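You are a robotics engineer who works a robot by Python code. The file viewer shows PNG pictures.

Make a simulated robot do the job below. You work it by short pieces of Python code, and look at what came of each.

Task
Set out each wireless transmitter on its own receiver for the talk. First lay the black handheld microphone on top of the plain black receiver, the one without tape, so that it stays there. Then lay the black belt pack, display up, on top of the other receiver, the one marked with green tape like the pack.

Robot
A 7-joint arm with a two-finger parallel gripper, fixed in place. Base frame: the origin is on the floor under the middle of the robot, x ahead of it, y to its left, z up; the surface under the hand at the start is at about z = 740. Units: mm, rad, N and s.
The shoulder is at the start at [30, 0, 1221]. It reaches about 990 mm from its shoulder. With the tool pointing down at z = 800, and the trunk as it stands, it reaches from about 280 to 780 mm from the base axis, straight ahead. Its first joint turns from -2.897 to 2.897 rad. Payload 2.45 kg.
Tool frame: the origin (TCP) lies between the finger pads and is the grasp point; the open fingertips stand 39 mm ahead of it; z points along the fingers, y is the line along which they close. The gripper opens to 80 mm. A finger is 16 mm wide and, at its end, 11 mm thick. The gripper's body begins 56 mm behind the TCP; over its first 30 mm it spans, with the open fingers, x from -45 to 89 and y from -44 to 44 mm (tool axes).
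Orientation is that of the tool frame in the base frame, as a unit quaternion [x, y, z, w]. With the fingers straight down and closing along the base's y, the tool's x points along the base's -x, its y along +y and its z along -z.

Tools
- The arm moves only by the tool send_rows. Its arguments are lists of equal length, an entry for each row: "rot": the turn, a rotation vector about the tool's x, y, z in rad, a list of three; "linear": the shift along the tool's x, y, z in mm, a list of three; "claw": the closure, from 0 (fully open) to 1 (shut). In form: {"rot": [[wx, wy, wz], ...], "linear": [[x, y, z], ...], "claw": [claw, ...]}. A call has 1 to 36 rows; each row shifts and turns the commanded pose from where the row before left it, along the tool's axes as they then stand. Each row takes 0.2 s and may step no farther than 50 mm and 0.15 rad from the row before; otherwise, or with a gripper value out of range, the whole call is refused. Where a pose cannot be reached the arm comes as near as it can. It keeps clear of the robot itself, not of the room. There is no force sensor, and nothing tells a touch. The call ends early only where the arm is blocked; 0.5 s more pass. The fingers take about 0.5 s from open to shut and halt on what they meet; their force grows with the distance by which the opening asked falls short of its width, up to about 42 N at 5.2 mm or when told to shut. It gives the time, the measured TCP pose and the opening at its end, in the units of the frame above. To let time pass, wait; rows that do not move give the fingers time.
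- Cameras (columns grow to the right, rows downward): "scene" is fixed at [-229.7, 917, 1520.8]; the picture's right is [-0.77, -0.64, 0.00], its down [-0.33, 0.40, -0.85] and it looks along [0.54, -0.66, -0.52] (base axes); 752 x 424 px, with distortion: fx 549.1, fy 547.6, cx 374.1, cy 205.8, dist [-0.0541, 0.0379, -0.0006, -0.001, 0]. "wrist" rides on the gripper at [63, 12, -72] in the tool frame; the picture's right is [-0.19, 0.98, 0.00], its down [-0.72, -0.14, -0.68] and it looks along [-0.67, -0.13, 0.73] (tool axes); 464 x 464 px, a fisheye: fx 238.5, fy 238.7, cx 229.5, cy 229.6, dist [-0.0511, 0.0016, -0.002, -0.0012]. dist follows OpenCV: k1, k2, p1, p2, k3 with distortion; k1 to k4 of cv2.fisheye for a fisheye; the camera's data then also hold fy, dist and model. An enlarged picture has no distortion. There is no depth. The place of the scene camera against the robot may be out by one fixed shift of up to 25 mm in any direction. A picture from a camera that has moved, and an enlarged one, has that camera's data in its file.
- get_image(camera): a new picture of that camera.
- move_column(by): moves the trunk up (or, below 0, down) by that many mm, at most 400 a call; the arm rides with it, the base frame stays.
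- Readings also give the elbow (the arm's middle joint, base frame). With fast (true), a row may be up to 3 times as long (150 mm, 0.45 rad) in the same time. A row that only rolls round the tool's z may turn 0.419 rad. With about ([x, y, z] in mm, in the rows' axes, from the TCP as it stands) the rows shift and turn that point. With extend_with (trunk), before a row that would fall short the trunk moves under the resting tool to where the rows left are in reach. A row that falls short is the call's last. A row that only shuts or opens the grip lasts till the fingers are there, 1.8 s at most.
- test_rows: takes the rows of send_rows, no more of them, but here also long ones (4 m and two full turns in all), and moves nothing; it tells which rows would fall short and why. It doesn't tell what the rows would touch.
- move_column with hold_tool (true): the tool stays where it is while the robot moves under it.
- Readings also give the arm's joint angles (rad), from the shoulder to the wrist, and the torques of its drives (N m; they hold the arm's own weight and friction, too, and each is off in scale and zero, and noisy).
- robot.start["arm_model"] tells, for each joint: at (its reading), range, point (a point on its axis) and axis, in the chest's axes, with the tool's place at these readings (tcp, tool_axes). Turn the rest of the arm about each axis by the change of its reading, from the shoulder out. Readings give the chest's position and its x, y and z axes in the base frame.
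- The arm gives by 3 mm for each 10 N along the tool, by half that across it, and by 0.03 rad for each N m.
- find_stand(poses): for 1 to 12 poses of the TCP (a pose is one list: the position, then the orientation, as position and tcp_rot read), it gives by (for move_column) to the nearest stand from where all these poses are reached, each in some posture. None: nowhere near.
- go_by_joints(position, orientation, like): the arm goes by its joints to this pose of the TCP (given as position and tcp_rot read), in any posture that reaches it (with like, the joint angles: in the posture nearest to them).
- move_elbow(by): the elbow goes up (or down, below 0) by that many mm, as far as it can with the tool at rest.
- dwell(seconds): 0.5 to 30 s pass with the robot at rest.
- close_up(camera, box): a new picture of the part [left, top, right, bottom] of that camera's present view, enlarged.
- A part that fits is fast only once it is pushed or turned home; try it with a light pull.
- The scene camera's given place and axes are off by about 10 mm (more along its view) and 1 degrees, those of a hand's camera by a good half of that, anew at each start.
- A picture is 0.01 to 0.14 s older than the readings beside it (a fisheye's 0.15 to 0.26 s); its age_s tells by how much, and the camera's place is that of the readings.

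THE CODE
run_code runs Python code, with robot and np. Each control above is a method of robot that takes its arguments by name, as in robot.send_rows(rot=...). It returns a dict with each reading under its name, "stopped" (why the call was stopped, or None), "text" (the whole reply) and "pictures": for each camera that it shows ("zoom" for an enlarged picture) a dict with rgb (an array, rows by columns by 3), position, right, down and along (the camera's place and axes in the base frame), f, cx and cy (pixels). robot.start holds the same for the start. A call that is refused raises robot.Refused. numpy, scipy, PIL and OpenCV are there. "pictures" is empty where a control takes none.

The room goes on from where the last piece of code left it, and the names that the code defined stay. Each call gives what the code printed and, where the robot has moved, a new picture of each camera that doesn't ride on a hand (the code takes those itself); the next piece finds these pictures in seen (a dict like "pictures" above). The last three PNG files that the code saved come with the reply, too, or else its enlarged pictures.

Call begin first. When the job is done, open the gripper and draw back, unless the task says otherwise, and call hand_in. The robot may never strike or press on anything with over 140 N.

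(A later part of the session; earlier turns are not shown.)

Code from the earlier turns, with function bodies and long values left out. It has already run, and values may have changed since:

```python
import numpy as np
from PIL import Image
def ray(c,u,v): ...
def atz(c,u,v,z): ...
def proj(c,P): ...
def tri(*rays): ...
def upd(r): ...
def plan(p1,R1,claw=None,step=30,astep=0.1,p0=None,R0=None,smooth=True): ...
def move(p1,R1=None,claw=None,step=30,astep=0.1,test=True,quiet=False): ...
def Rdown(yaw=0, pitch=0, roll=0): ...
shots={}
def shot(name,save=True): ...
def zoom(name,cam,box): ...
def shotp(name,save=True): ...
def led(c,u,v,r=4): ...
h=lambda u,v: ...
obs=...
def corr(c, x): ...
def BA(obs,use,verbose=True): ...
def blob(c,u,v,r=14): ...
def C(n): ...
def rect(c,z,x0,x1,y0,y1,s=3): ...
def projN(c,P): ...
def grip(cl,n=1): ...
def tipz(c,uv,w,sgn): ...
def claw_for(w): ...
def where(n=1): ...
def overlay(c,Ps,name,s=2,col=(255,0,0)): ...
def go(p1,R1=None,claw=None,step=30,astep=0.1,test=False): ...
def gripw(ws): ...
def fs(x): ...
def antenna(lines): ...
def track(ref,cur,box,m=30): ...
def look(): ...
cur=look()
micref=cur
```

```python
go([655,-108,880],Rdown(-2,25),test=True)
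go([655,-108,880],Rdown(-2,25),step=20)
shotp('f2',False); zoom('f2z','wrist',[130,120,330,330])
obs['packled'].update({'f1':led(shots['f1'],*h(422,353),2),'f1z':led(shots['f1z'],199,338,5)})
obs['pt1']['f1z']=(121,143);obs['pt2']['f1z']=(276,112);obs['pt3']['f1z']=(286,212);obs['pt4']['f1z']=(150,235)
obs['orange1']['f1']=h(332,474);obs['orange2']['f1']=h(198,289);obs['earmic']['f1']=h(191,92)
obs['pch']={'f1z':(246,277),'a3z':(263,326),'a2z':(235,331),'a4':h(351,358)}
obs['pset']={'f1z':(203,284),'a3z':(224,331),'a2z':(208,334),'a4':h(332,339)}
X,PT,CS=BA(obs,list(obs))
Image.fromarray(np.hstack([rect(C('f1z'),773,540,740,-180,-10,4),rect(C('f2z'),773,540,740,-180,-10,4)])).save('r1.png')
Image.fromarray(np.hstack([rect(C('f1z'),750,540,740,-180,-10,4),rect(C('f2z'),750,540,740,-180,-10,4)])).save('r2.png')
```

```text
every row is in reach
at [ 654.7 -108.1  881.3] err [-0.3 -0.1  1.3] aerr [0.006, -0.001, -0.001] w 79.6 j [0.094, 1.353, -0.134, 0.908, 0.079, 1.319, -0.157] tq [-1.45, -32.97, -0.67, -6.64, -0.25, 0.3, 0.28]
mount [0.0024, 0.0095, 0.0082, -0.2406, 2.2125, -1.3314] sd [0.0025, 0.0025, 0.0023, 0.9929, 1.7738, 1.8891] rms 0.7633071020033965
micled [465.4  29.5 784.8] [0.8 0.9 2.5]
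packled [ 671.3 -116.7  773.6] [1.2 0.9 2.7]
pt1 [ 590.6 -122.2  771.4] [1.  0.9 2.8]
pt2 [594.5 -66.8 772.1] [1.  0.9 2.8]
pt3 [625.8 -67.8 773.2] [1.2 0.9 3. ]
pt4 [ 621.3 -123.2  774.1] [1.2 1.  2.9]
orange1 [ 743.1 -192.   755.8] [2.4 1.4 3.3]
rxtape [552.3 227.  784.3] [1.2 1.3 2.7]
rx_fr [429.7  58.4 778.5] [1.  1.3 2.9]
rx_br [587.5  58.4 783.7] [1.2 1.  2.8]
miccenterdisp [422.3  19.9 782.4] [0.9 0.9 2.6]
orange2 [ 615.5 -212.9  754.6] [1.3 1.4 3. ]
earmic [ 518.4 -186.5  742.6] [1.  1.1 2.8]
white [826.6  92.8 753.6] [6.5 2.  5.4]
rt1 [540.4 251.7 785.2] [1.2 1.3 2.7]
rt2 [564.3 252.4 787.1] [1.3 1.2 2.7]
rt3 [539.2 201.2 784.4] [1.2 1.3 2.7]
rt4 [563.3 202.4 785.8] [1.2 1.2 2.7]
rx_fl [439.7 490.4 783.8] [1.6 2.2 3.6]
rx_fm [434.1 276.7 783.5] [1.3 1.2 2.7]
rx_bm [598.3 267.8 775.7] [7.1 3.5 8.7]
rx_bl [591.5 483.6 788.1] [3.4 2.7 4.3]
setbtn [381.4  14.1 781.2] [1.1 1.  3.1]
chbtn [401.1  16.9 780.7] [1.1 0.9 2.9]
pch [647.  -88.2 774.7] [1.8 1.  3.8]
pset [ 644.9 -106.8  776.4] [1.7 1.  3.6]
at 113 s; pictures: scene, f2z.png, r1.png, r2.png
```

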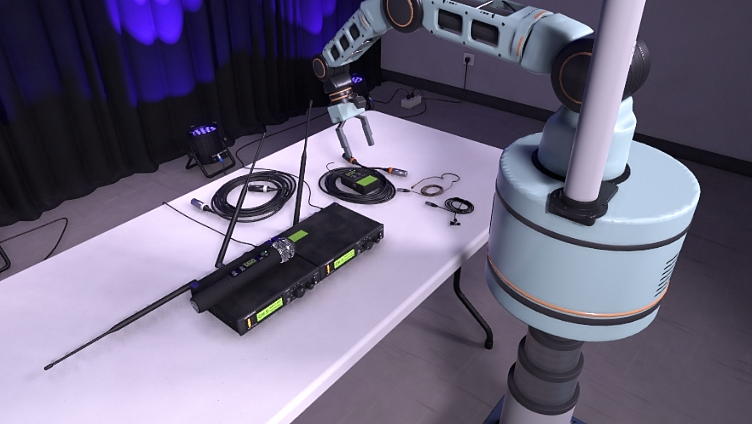

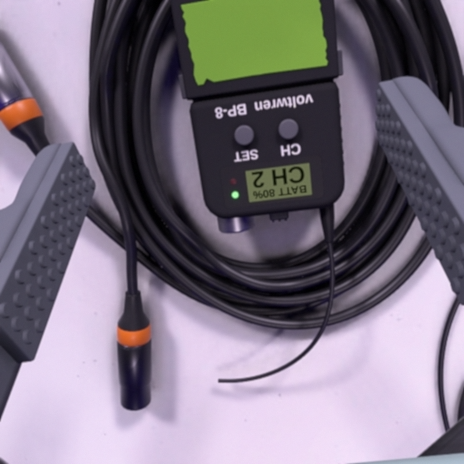

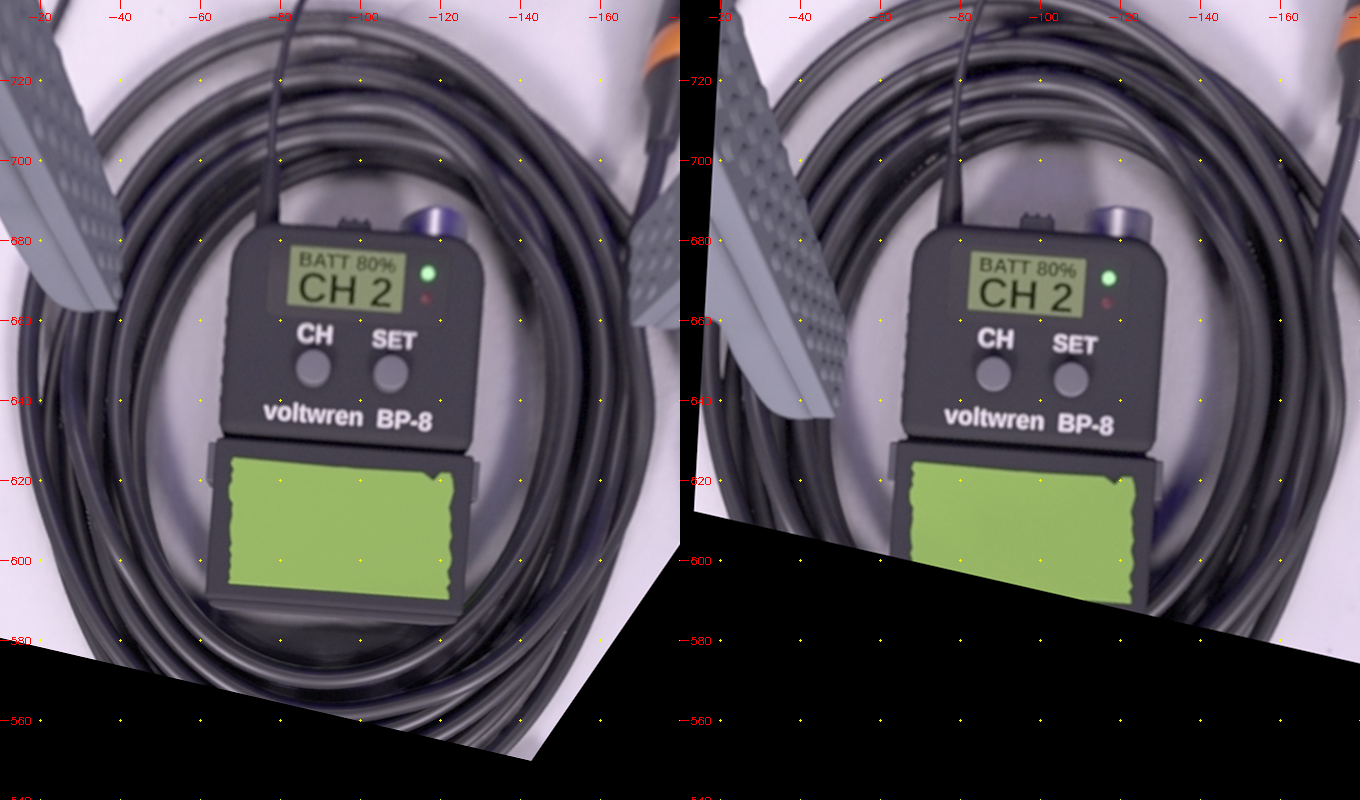

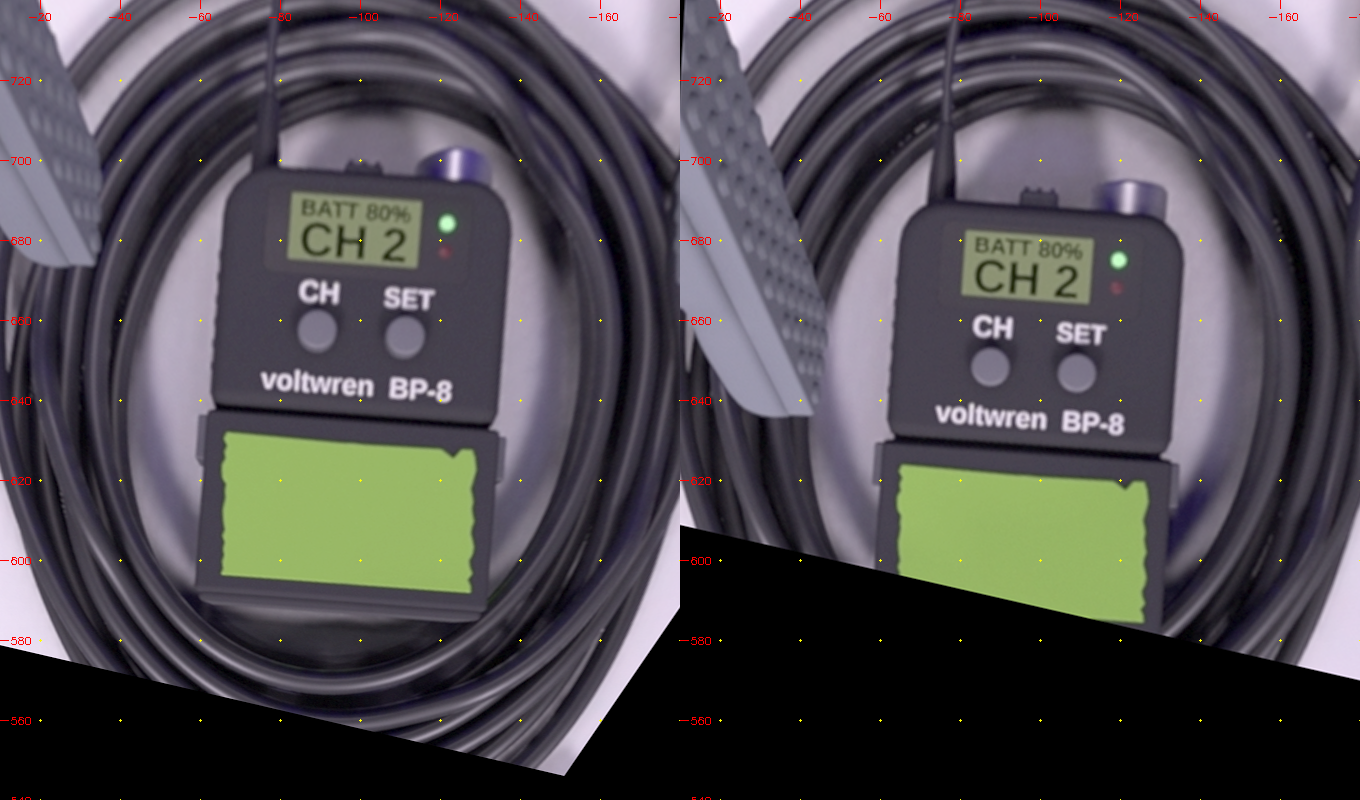

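```python
go([645,-98,870],Rdown(-3.7),step=20,claw=claw_for(77))
go([645,-98,822],step=12)
shotp('f3')
Rg=Rdown(-3.7); pg=np.array([645,-98,788.])
Ps=[pg+Rg.apply([x,sg*y,38]) for x in(8,-8) for y in(38.5,49.5) for sg in(1,-1)]+[PT['packled'],PT['pch'],PT['pset']]
overlay(corr(shots['f3'],X),Ps,'f3')
Image.fromarray(rect(corr(shots['f3'],X),773,560,720,-170,-20,5)).save('r1.png')
zoom('s2','scene',[315,150,405,210])
```

```text
at [646.3 -98.1 871.1] err [ 1.3 -0.1  1.1] aerr [0.006, 0.004, -0.001] w 79.6 j [0.094, 1.121, -0.093, 1.431, 0.136, 0.6, -0.185] tq [-1.45, -30.85, 0.78, -4.35, -0.08, -0.38, 0.23]
at [644.5 -98.3 822.9] err [-0.5 -0.3  0.9] aerr [0.006, 0.004, -0.001] w 79.6 j [0.101, 1.216, -0.086, 1.379, 0.138, 0.555, -0.185] tq [-1.6, -30.7, 0.53, -5.06, -0.07, -0.33, 0.28]
at 117 s; pictures: scene, f3.png, r1.png, s2.png
```

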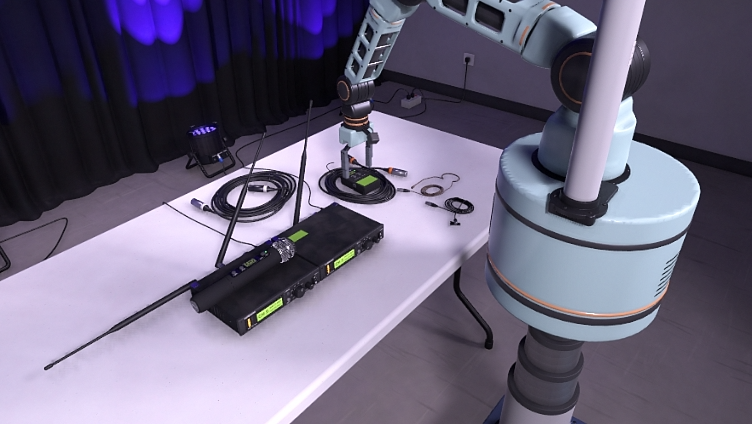

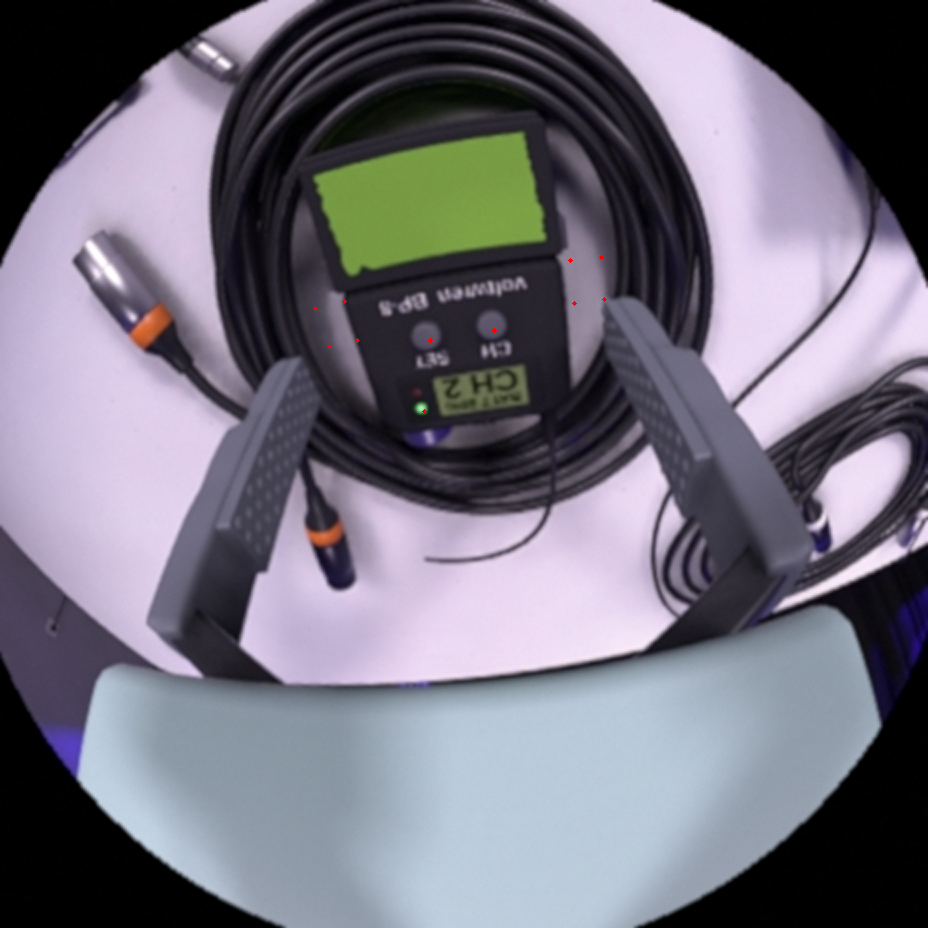

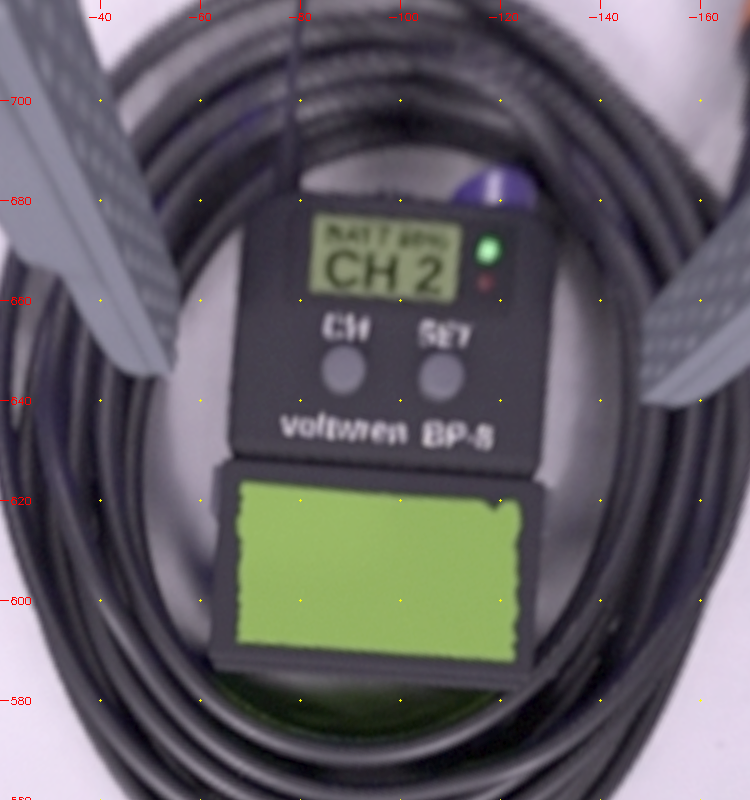

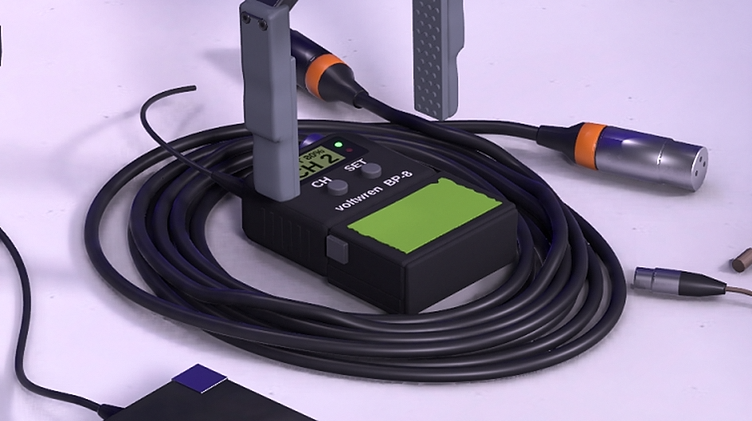

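```python
gripw([75.5,75.5])
go([644.5,-98,803],step=7)
shotp('f4',False); a=zoom('s2','scene',[315,150,405,210])['rgb']
go([644.5,-98,788.5],step=5)
shotp('f5'); b=zoom('s2','scene',[315,150,405,210])['rgb']
Image.fromarray(np.vstack([a,b])).save('s2.png')
```

```text
asked 75.5 width 76.0 [644.9 -98.2 822.7] None [-2.52, -31.05, -0.39, -4.38, -0.12, -0.28, 0.32]
at [644.8 -98.4 804.3] err [ 0.3 -0.4  1.3] aerr [0.006, 0.004, -0.001] w 75.5 j [0.103, 1.26, -0.082, 1.347, 0.138, 0.545, -0.185] tq [-1.49, -30.91, -0.09, -4.93, -0.04, -0.44, 0.28]
at [645.1 -97.9 789.6] err [0.6 0.1 1.1] aerr [0.006, 0.004, -0.001] w 75.5 j [0.105, 1.29, -0.08, 1.325, 0.138, 0.536, -0.183] tq [-1.5, -30.86, 0.08, -5.41, -0.08, -0.23, 0.28]
at 121 s; pictures: scene, f5.png, s2.png
```

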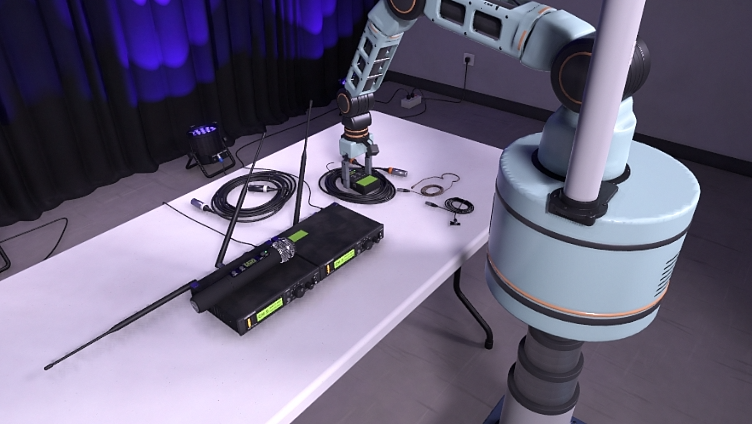

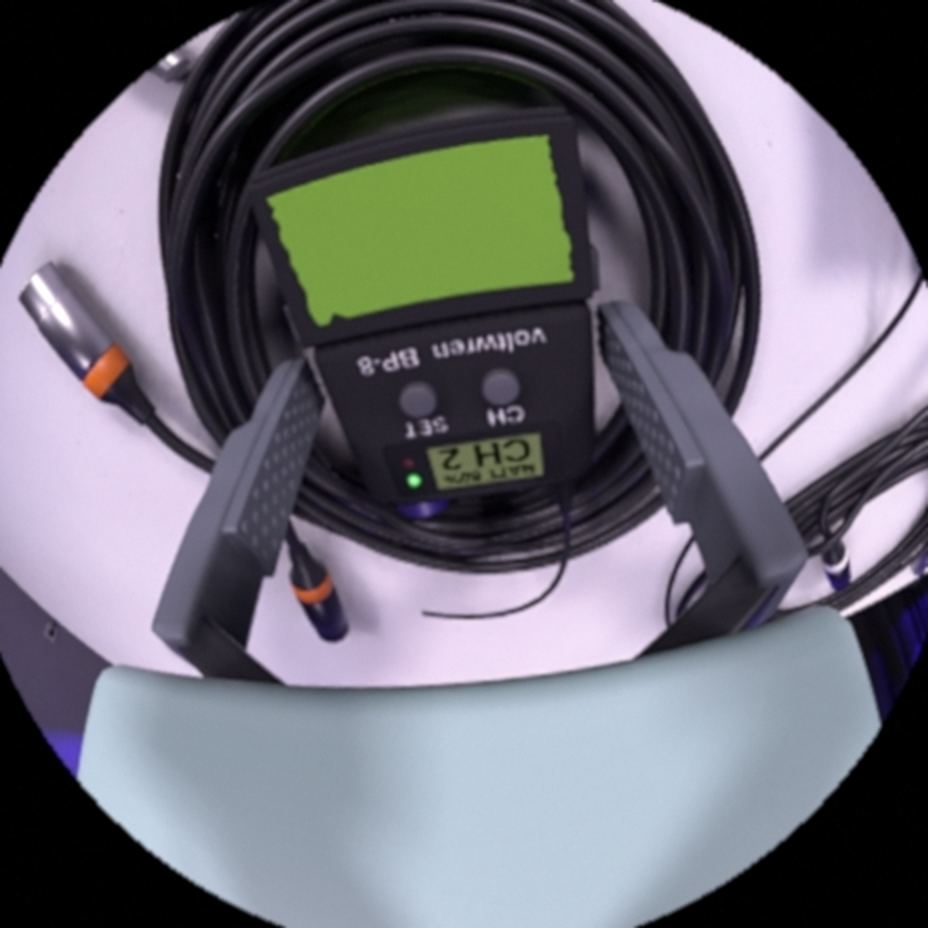

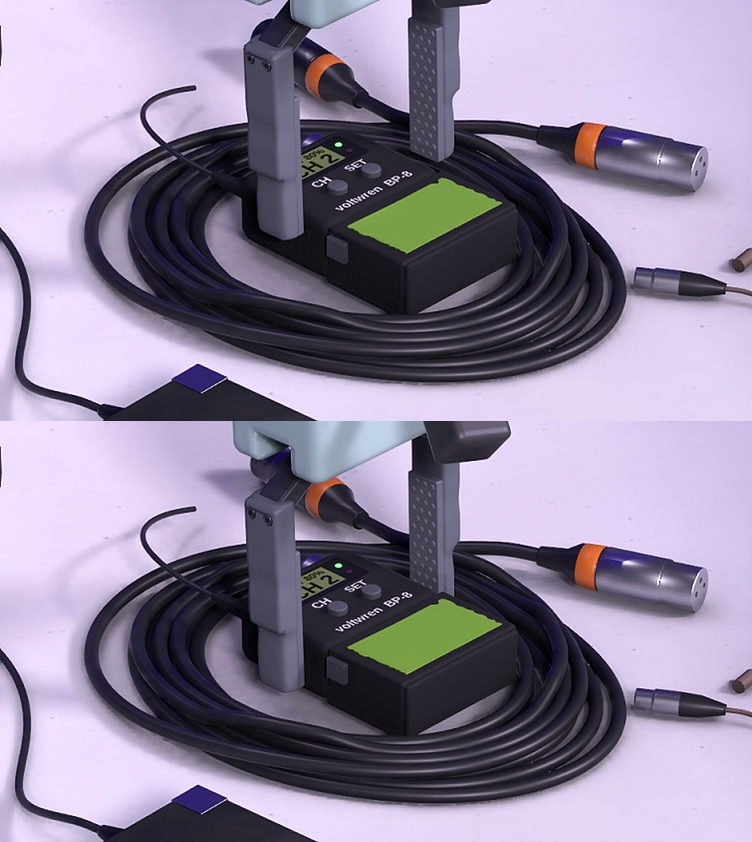

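```python
gripw([70,66,62,58,58,58])
shotp('f6',False); a=zoom('s2','scene',[315,150,405,210])['rgb']
go([644.5,-98,808],step=5)
shotp('f7'); b=zoom('s2','scene',[315,150,405,210])['rgb']
Image.fromarray(np.vstack([a,b])).save('s2.png')
```

```text
asked 58 width 65.1 [645.2 -97.7 789.4] None [-1.48, -32.08, 0.19, -4.78, -0.09, -0.38, 0.25]
at [645.2 -98.7 808.1] err [ 0.7 -0.7  0.1] aerr [0.006, 0.006, -0.001] w 65.1 j [0.103, 1.251, -0.082, 1.353, 0.136, 0.548, -0.183] tq [-1.67, -32.67, 0.09, -4.38, -0.1, -0.26, 0.43]
at 124 s; pictures: scene, f7.png, s2.png
```

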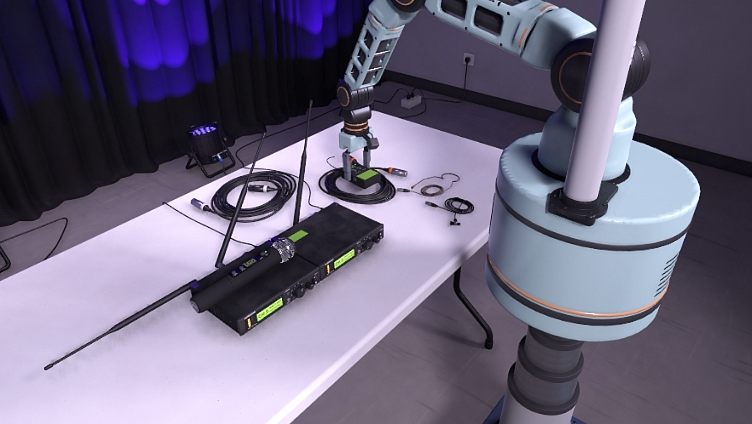

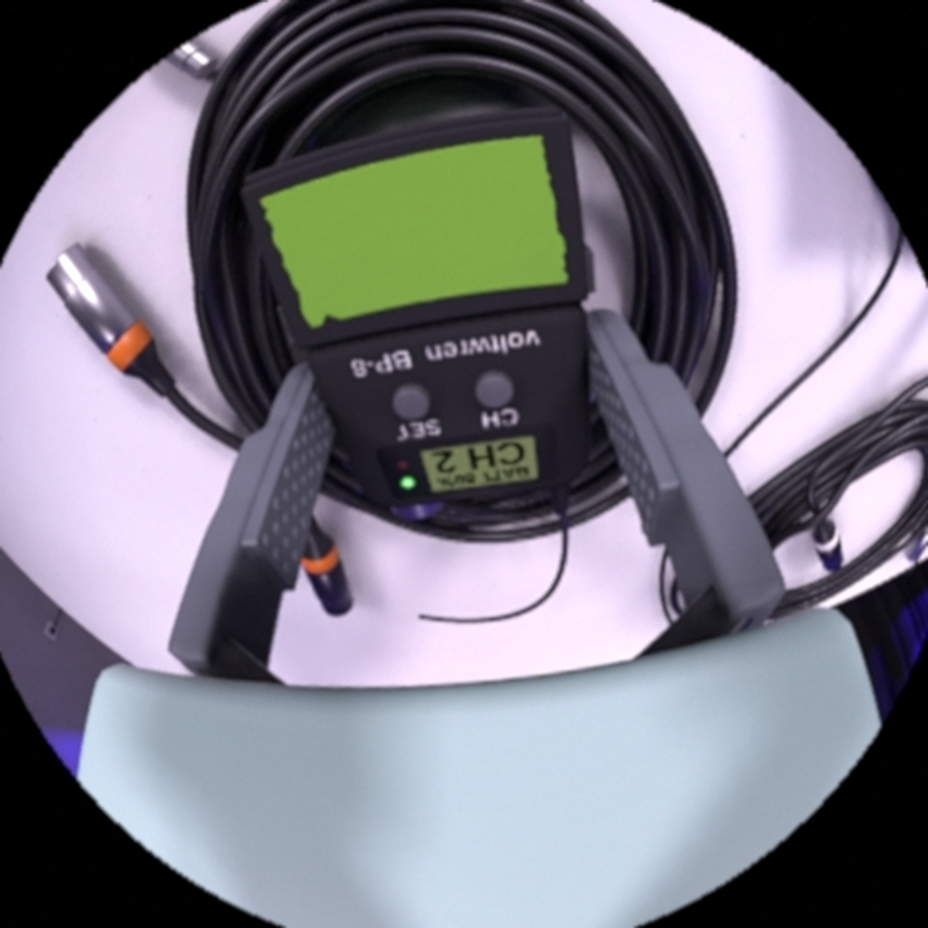

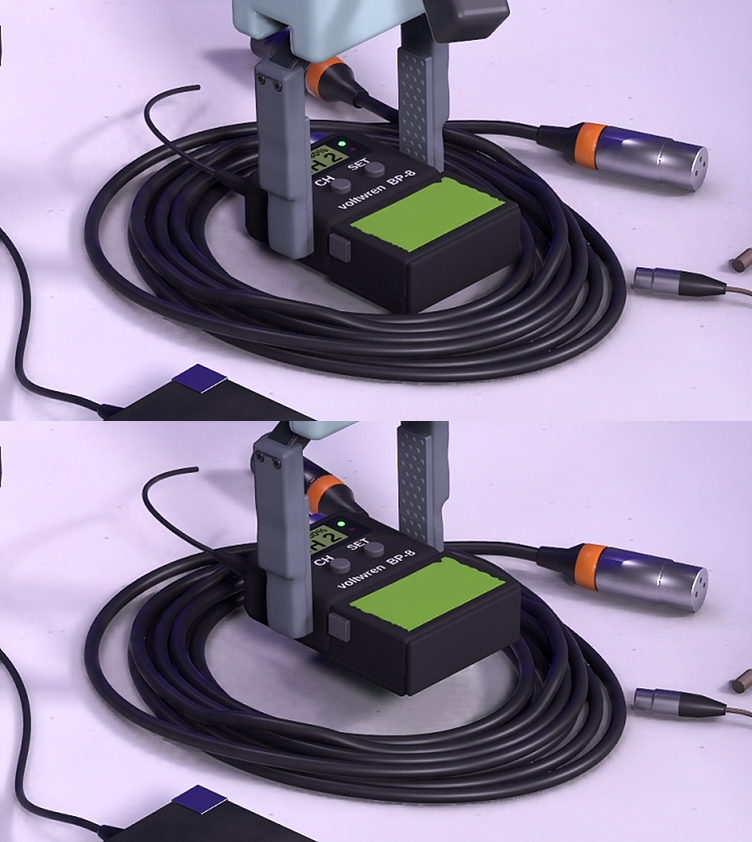

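```python
go([644.5,-98,900],step=20)
go([490,-60,900],Rdown(-91.3),test=True)
go([490,-60,900],Rdown(-91.3),step=25,astep=0.09)
go([505,155,900],test=True)
go([505,155,900],step=25)
go([505,155,845],step=15)
shotp('h1')
zoom('s3','scene',[250,180,390,275])
```

```text
at [645.  -98.4 901. ] err [ 0.5 -0.4  1. ] aerr [0.006, 0.006, -0.003] w 65.1 j [0.096, 1.061, -0.091, 1.461, 0.124, 0.63, -0.178] tq [-1.38, -31.4, -0.31, -5.96, -0.1, -0.29, 0.35]
every row is in reach
at [490.4 -61.1 902.3] err [ 0.4 -1.1  2.3] aerr [0.006, -0.003, -0.006] w 65.1 j [-0.115, 0.883, -0.291, 2.028, 0.724, 0.335, 0.817] tq [-2.47, -26.35, -1.84, -1.31, -0.01, -0.26, 0.36]
every row is in reach
at [505.  154.  899.8] err [ 0.  -1.  -0.2] aerr [0.006, -0.003, -0.006] w 65.1 j [-0.616, 0.942, -0.375, 1.911, 0.763, 0.442, 1.262] tq [-1.49, -25.91, -2.36, -2.87, -0.07, -0.23, 0.3]
at [505.9 154.2 847.7] err [ 0.9 -0.8  2.7] aerr [0.006, -0.003, -0.006] w 65.1 j [-0.557, 1.049, -0.298, 1.862, 0.805, 0.36, 1.218] tq [-1.7, -27.06, -1.56, -2.04, 0.0, -0.4, 0.22]
at 136 s; pictures: scene, h1.png, s3.png
```

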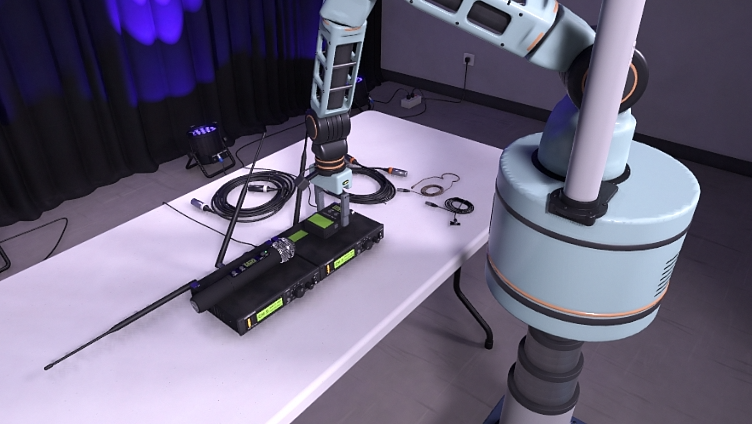

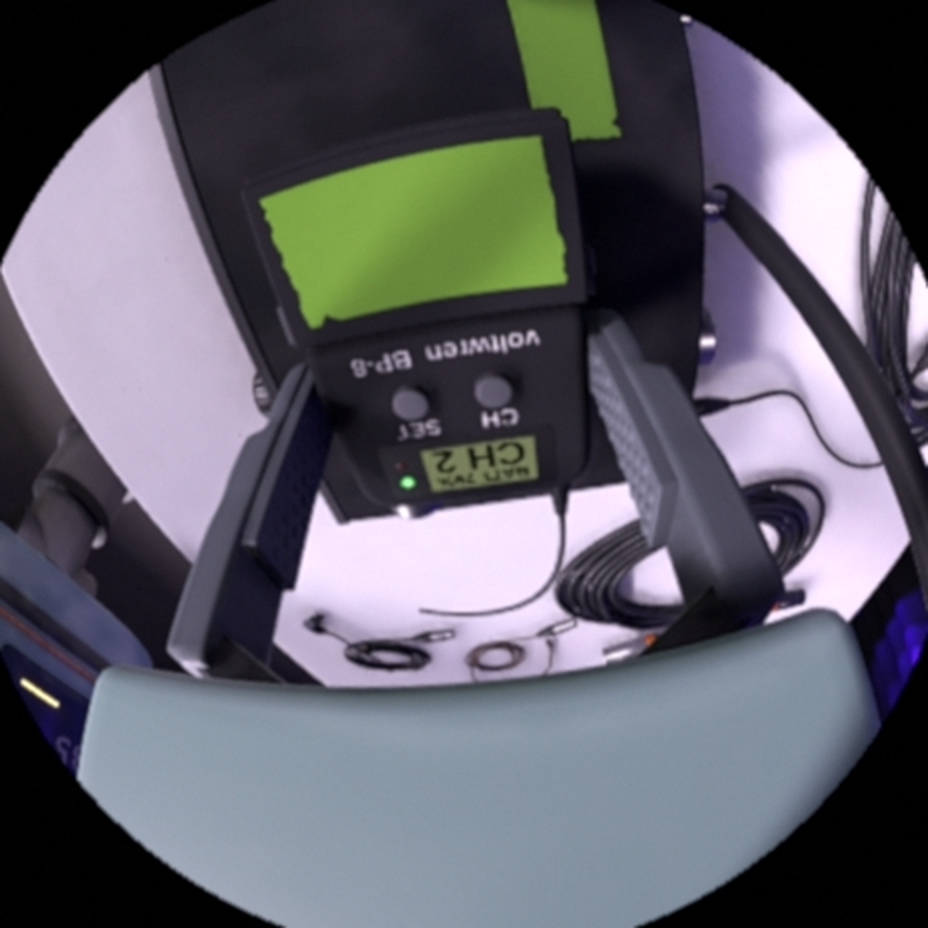

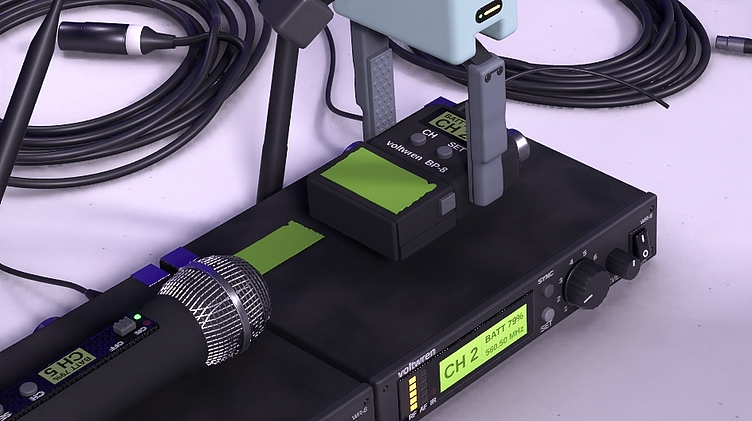

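```python
ref=shots['s3']['rgb']
boxes={'tape':(325,150,440,212),'btn':(405,120,455,175),'hand':(470,0,510,28),'mic':(110,305,165,340)}
def look():
    cur=robot.close_up(camera='scene',box=[250,180,390,275])['pictures']['zoom']['rgb']
    print('   ',{k:track(ref,cur,b,45) for k,b in boxes.items()}); return cur
for z in (838,835,833,831.5,830):
    r=go([505,155,z],step=4); cur=look()
    if z<=833 and r['joint torques'][1]>-25.2: break
Image.fromarray(cur).save('s3.png')
shotp('h2')
```

```text
at [506.2 154.5 836.8] err [ 1.2 -0.5 -1.2] aerr [0.006, -0.003, -0.006] w 65.1 j [-0.552, 1.066, -0.29, 1.854, 0.81, 0.351, 1.216] tq [-1.96, -27.42, -2.34, -2.58, -0.1, -0.23, 0.29]
    {'tape': [0.13, 13.8, 0.94], 'btn': [0.04, 13.67, 0.98], 'hand': [-0.34, 14.79, 0.99], 'mic': [-0.0, 0.0, 1.0]}
at [504.9 155.2 835.6] err [-0.1  0.2  0.6] aerr [0.006, -0.003, -0.006] w 65.1 j [-0.546, 1.072, -0.284, 1.852, 0.812, 0.344, 1.213] tq [-0.98, -27.64, -2.01, -2.32, 0.01, -0.46, 0.26]
    {'tape': [1.58, 18.15, 0.94], 'btn': [1.49, 17.87, 0.98], 'hand': [1.01, 19.83, 0.99], 'mic': [-0.0, -0.0, 1.0]}
at [505.1 154.4 833. ] err [ 0.1 -0.6  0. ] aerr [0.006, -0.003, -0.006] w 65.1 j [-0.545, 1.075, -0.283, 1.848, 0.813, 0.342, 1.211] tq [-1.54, -27.69, -2.03, -2.5, -0.04, -0.5, 0.26]
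    {'tape': [1.19, 20.99, 0.94], 'btn': [1.11, 20.86, 0.99], 'hand': [0.72, 22.83, 0.99], 'mic': [-0.0, -0.0, 1.0]}
at [504.8 153.6 831.9] err [-0.2 -1.4  0.4] aerr [0.004, -0.001, -0.006] w 65.1 j [-0.543, 1.077, -0.279, 1.85, 0.815, 0.339, 1.21] tq [-2.1, -26.51, -1.28, -0.95, -0.01, -0.34, 0.22]
    {'tape': [2.02, 22.8, 0.94], 'btn': [1.88, 22.58, 0.97], 'hand': [1.47, 25.12, 0.98], 'mic': [-0.0, -0.0, 1.0]}
at [504.9 153.4 831.7] err [-0.1 -1.6  1.7] aerr [0.007, 0.001, -0.003] w 65.1 j [-0.538, 1.077, -0.276, 1.848, 0.815, 0.342, 1.206] tq [-1.82, -24.59, -1.79, -1.51, -0.16, -0.46, 0.23]
    {'tape': [2.11, 22.76, 0.94], 'btn': [1.97, 22.77, 0.99], 'hand': [1.66, 24.55, 0.98], 'mic': [-0.01, -0.0, 1.0]}
at 139 s; pictures: scene, s3.png, h2.png
```

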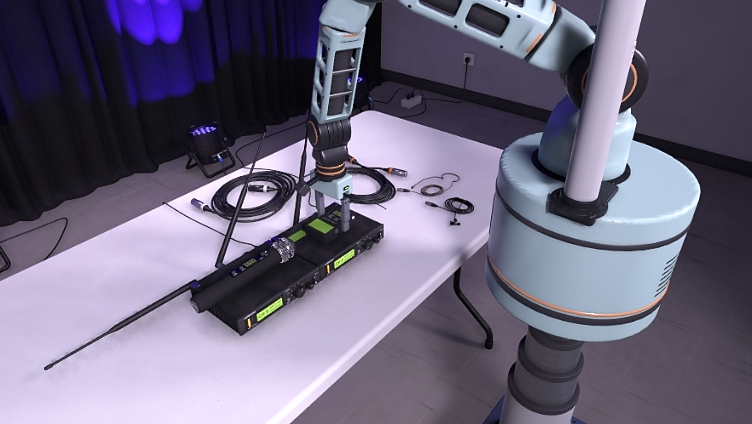

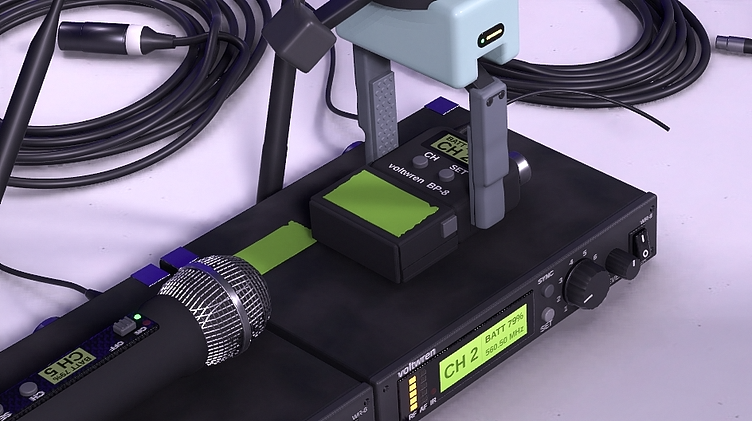

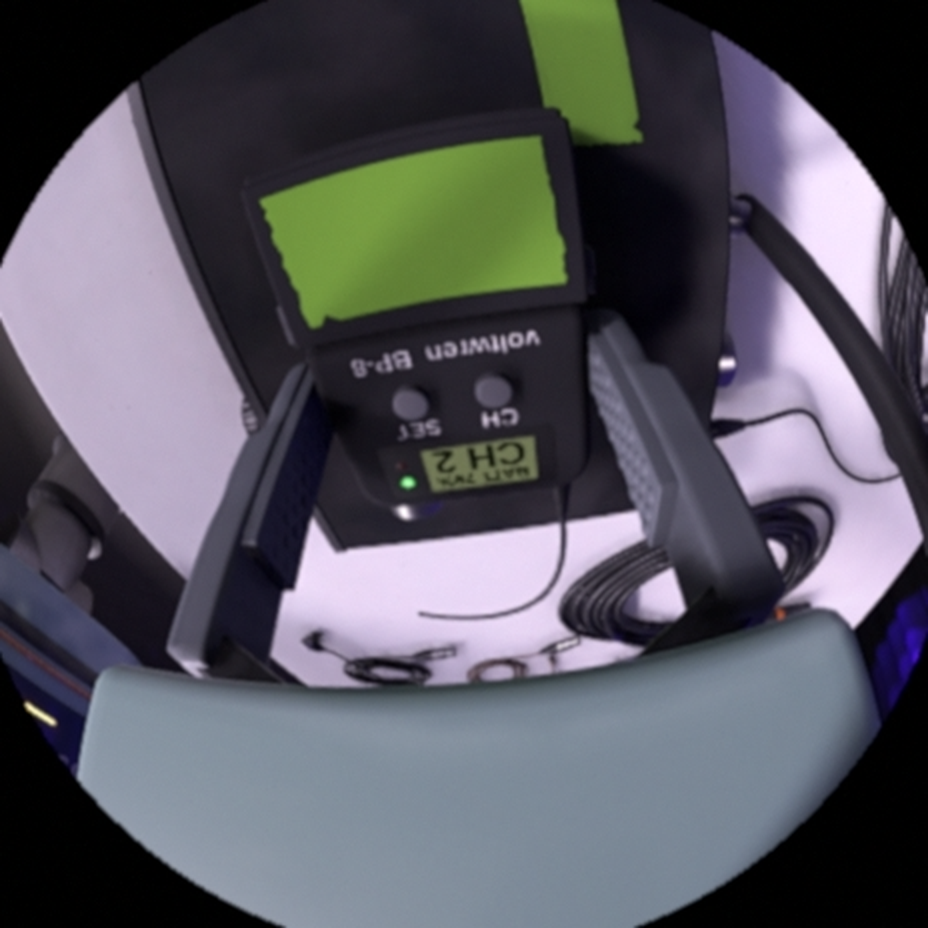

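```python
ref=cur
boxes={'tape':(327,172,442,234),'btn':(407,142,457,197),'mic':(110,305,165,340)}
gripw([62,62,66,66,70,74,79.7,79.7])
cur=look()
go([505,155,930],step=15)
cur=look()
go([420,240,1000],Rdown(-10),step=25)
robot.dwell(seconds=15)
cur=look()
Image.fromarray(cur).save('s3.png')
c=robot.close_up(camera='scene',box=[190,225,330,320])['pictures']['zoom']['rgb']
print({k:track(micref,c,b) for k,b in {'tail':(70,335,108,385),'head':(465,70,515,140),'set':(240,198,285,226)}.items()})
shotp('i1')
zoom('s4','scene',[160,130,490,350])
```

```text
asked 79.7 width 80.0 [505.1 154.2 831.7] None [-2.15, -27.44, -2.6, -1.6, -0.08, -0.29, 0.32]
    {'tape': [0.08, -0.25, 0.99], 'btn': [0.04, 0.08, 0.99], 'mic': [0.0, -0.0, 1.0]}
at [505.9 154.2 930.3] err [ 0.9 -0.8  0.3] aerr [0.006, -0.003, -0.003] w 80.0 j [-0.663, 0.883, -0.438, 1.934, 0.754, 0.499, 1.272] tq [-2.25, -25.51, -3.14, -3.05, -0.14, -0.28, 0.31]
    {'tape': [0.15, -0.36, 0.98], 'btn': [0.07, 0.07, 0.98], 'mic': [-0.0, -0.0, 1.0]}
at [420.5 240.4 999.9] err [ 0.5  0.4 -0.1] aerr [0.006, -0.001, 0.002] w 80.0 j [-0.723, 0.63, -0.201, 2.094, 0.26, 0.445, 0.499] tq [-1.54, -23.37, -0.52, -4.1, -0.21, -0.23, 0.19]
    {'tape': [0.15, -0.36, 0.98], 'btn': [0.07, 0.07, 0.98], 'mic': [0.0, 0.0, 1.0]}
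{'tail': [-0.0, 0.0, 1.0], 'head': [0.01, -0.01, 1.0], 'set': [0.0, -0.01, 1.0]}
at 163 s; pictures: scene, s3.png, i1.png, s4.png
```

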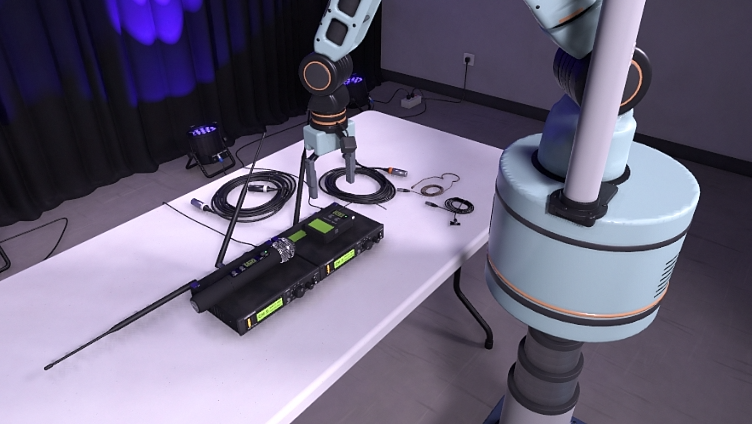

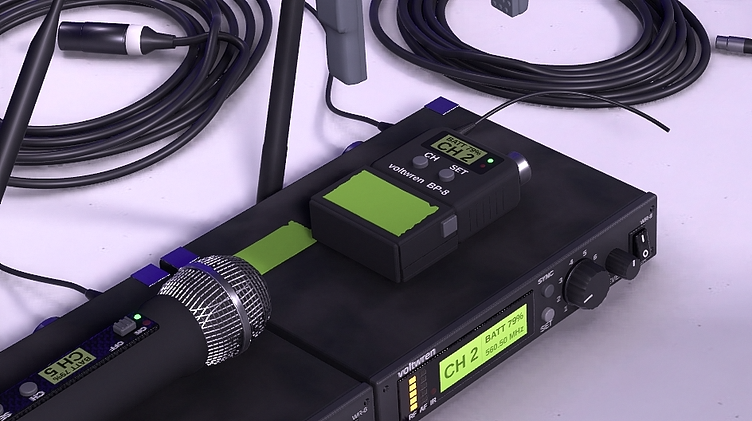

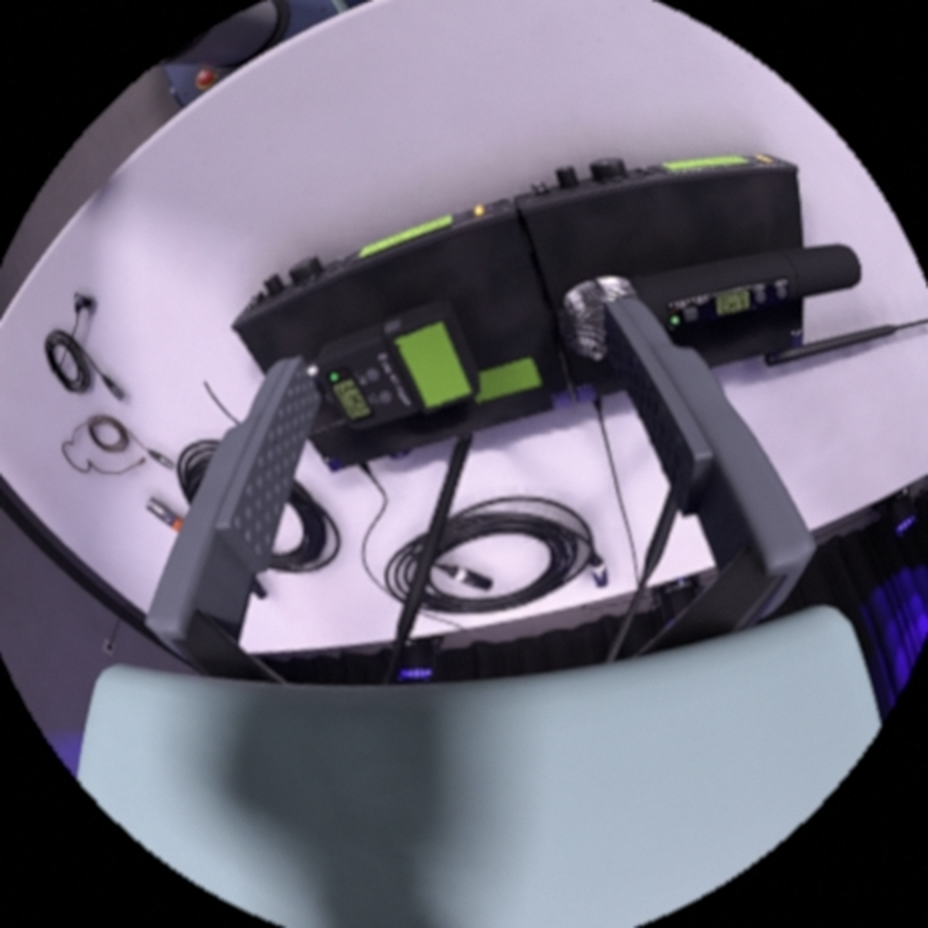

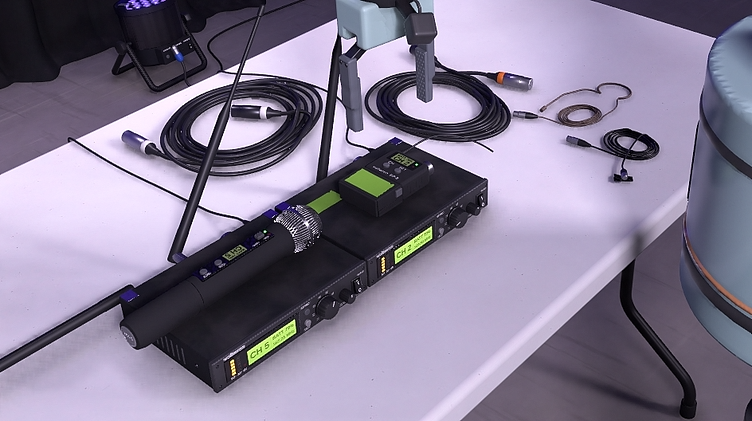

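Request:
hand_in()

```text
Handed in.
```

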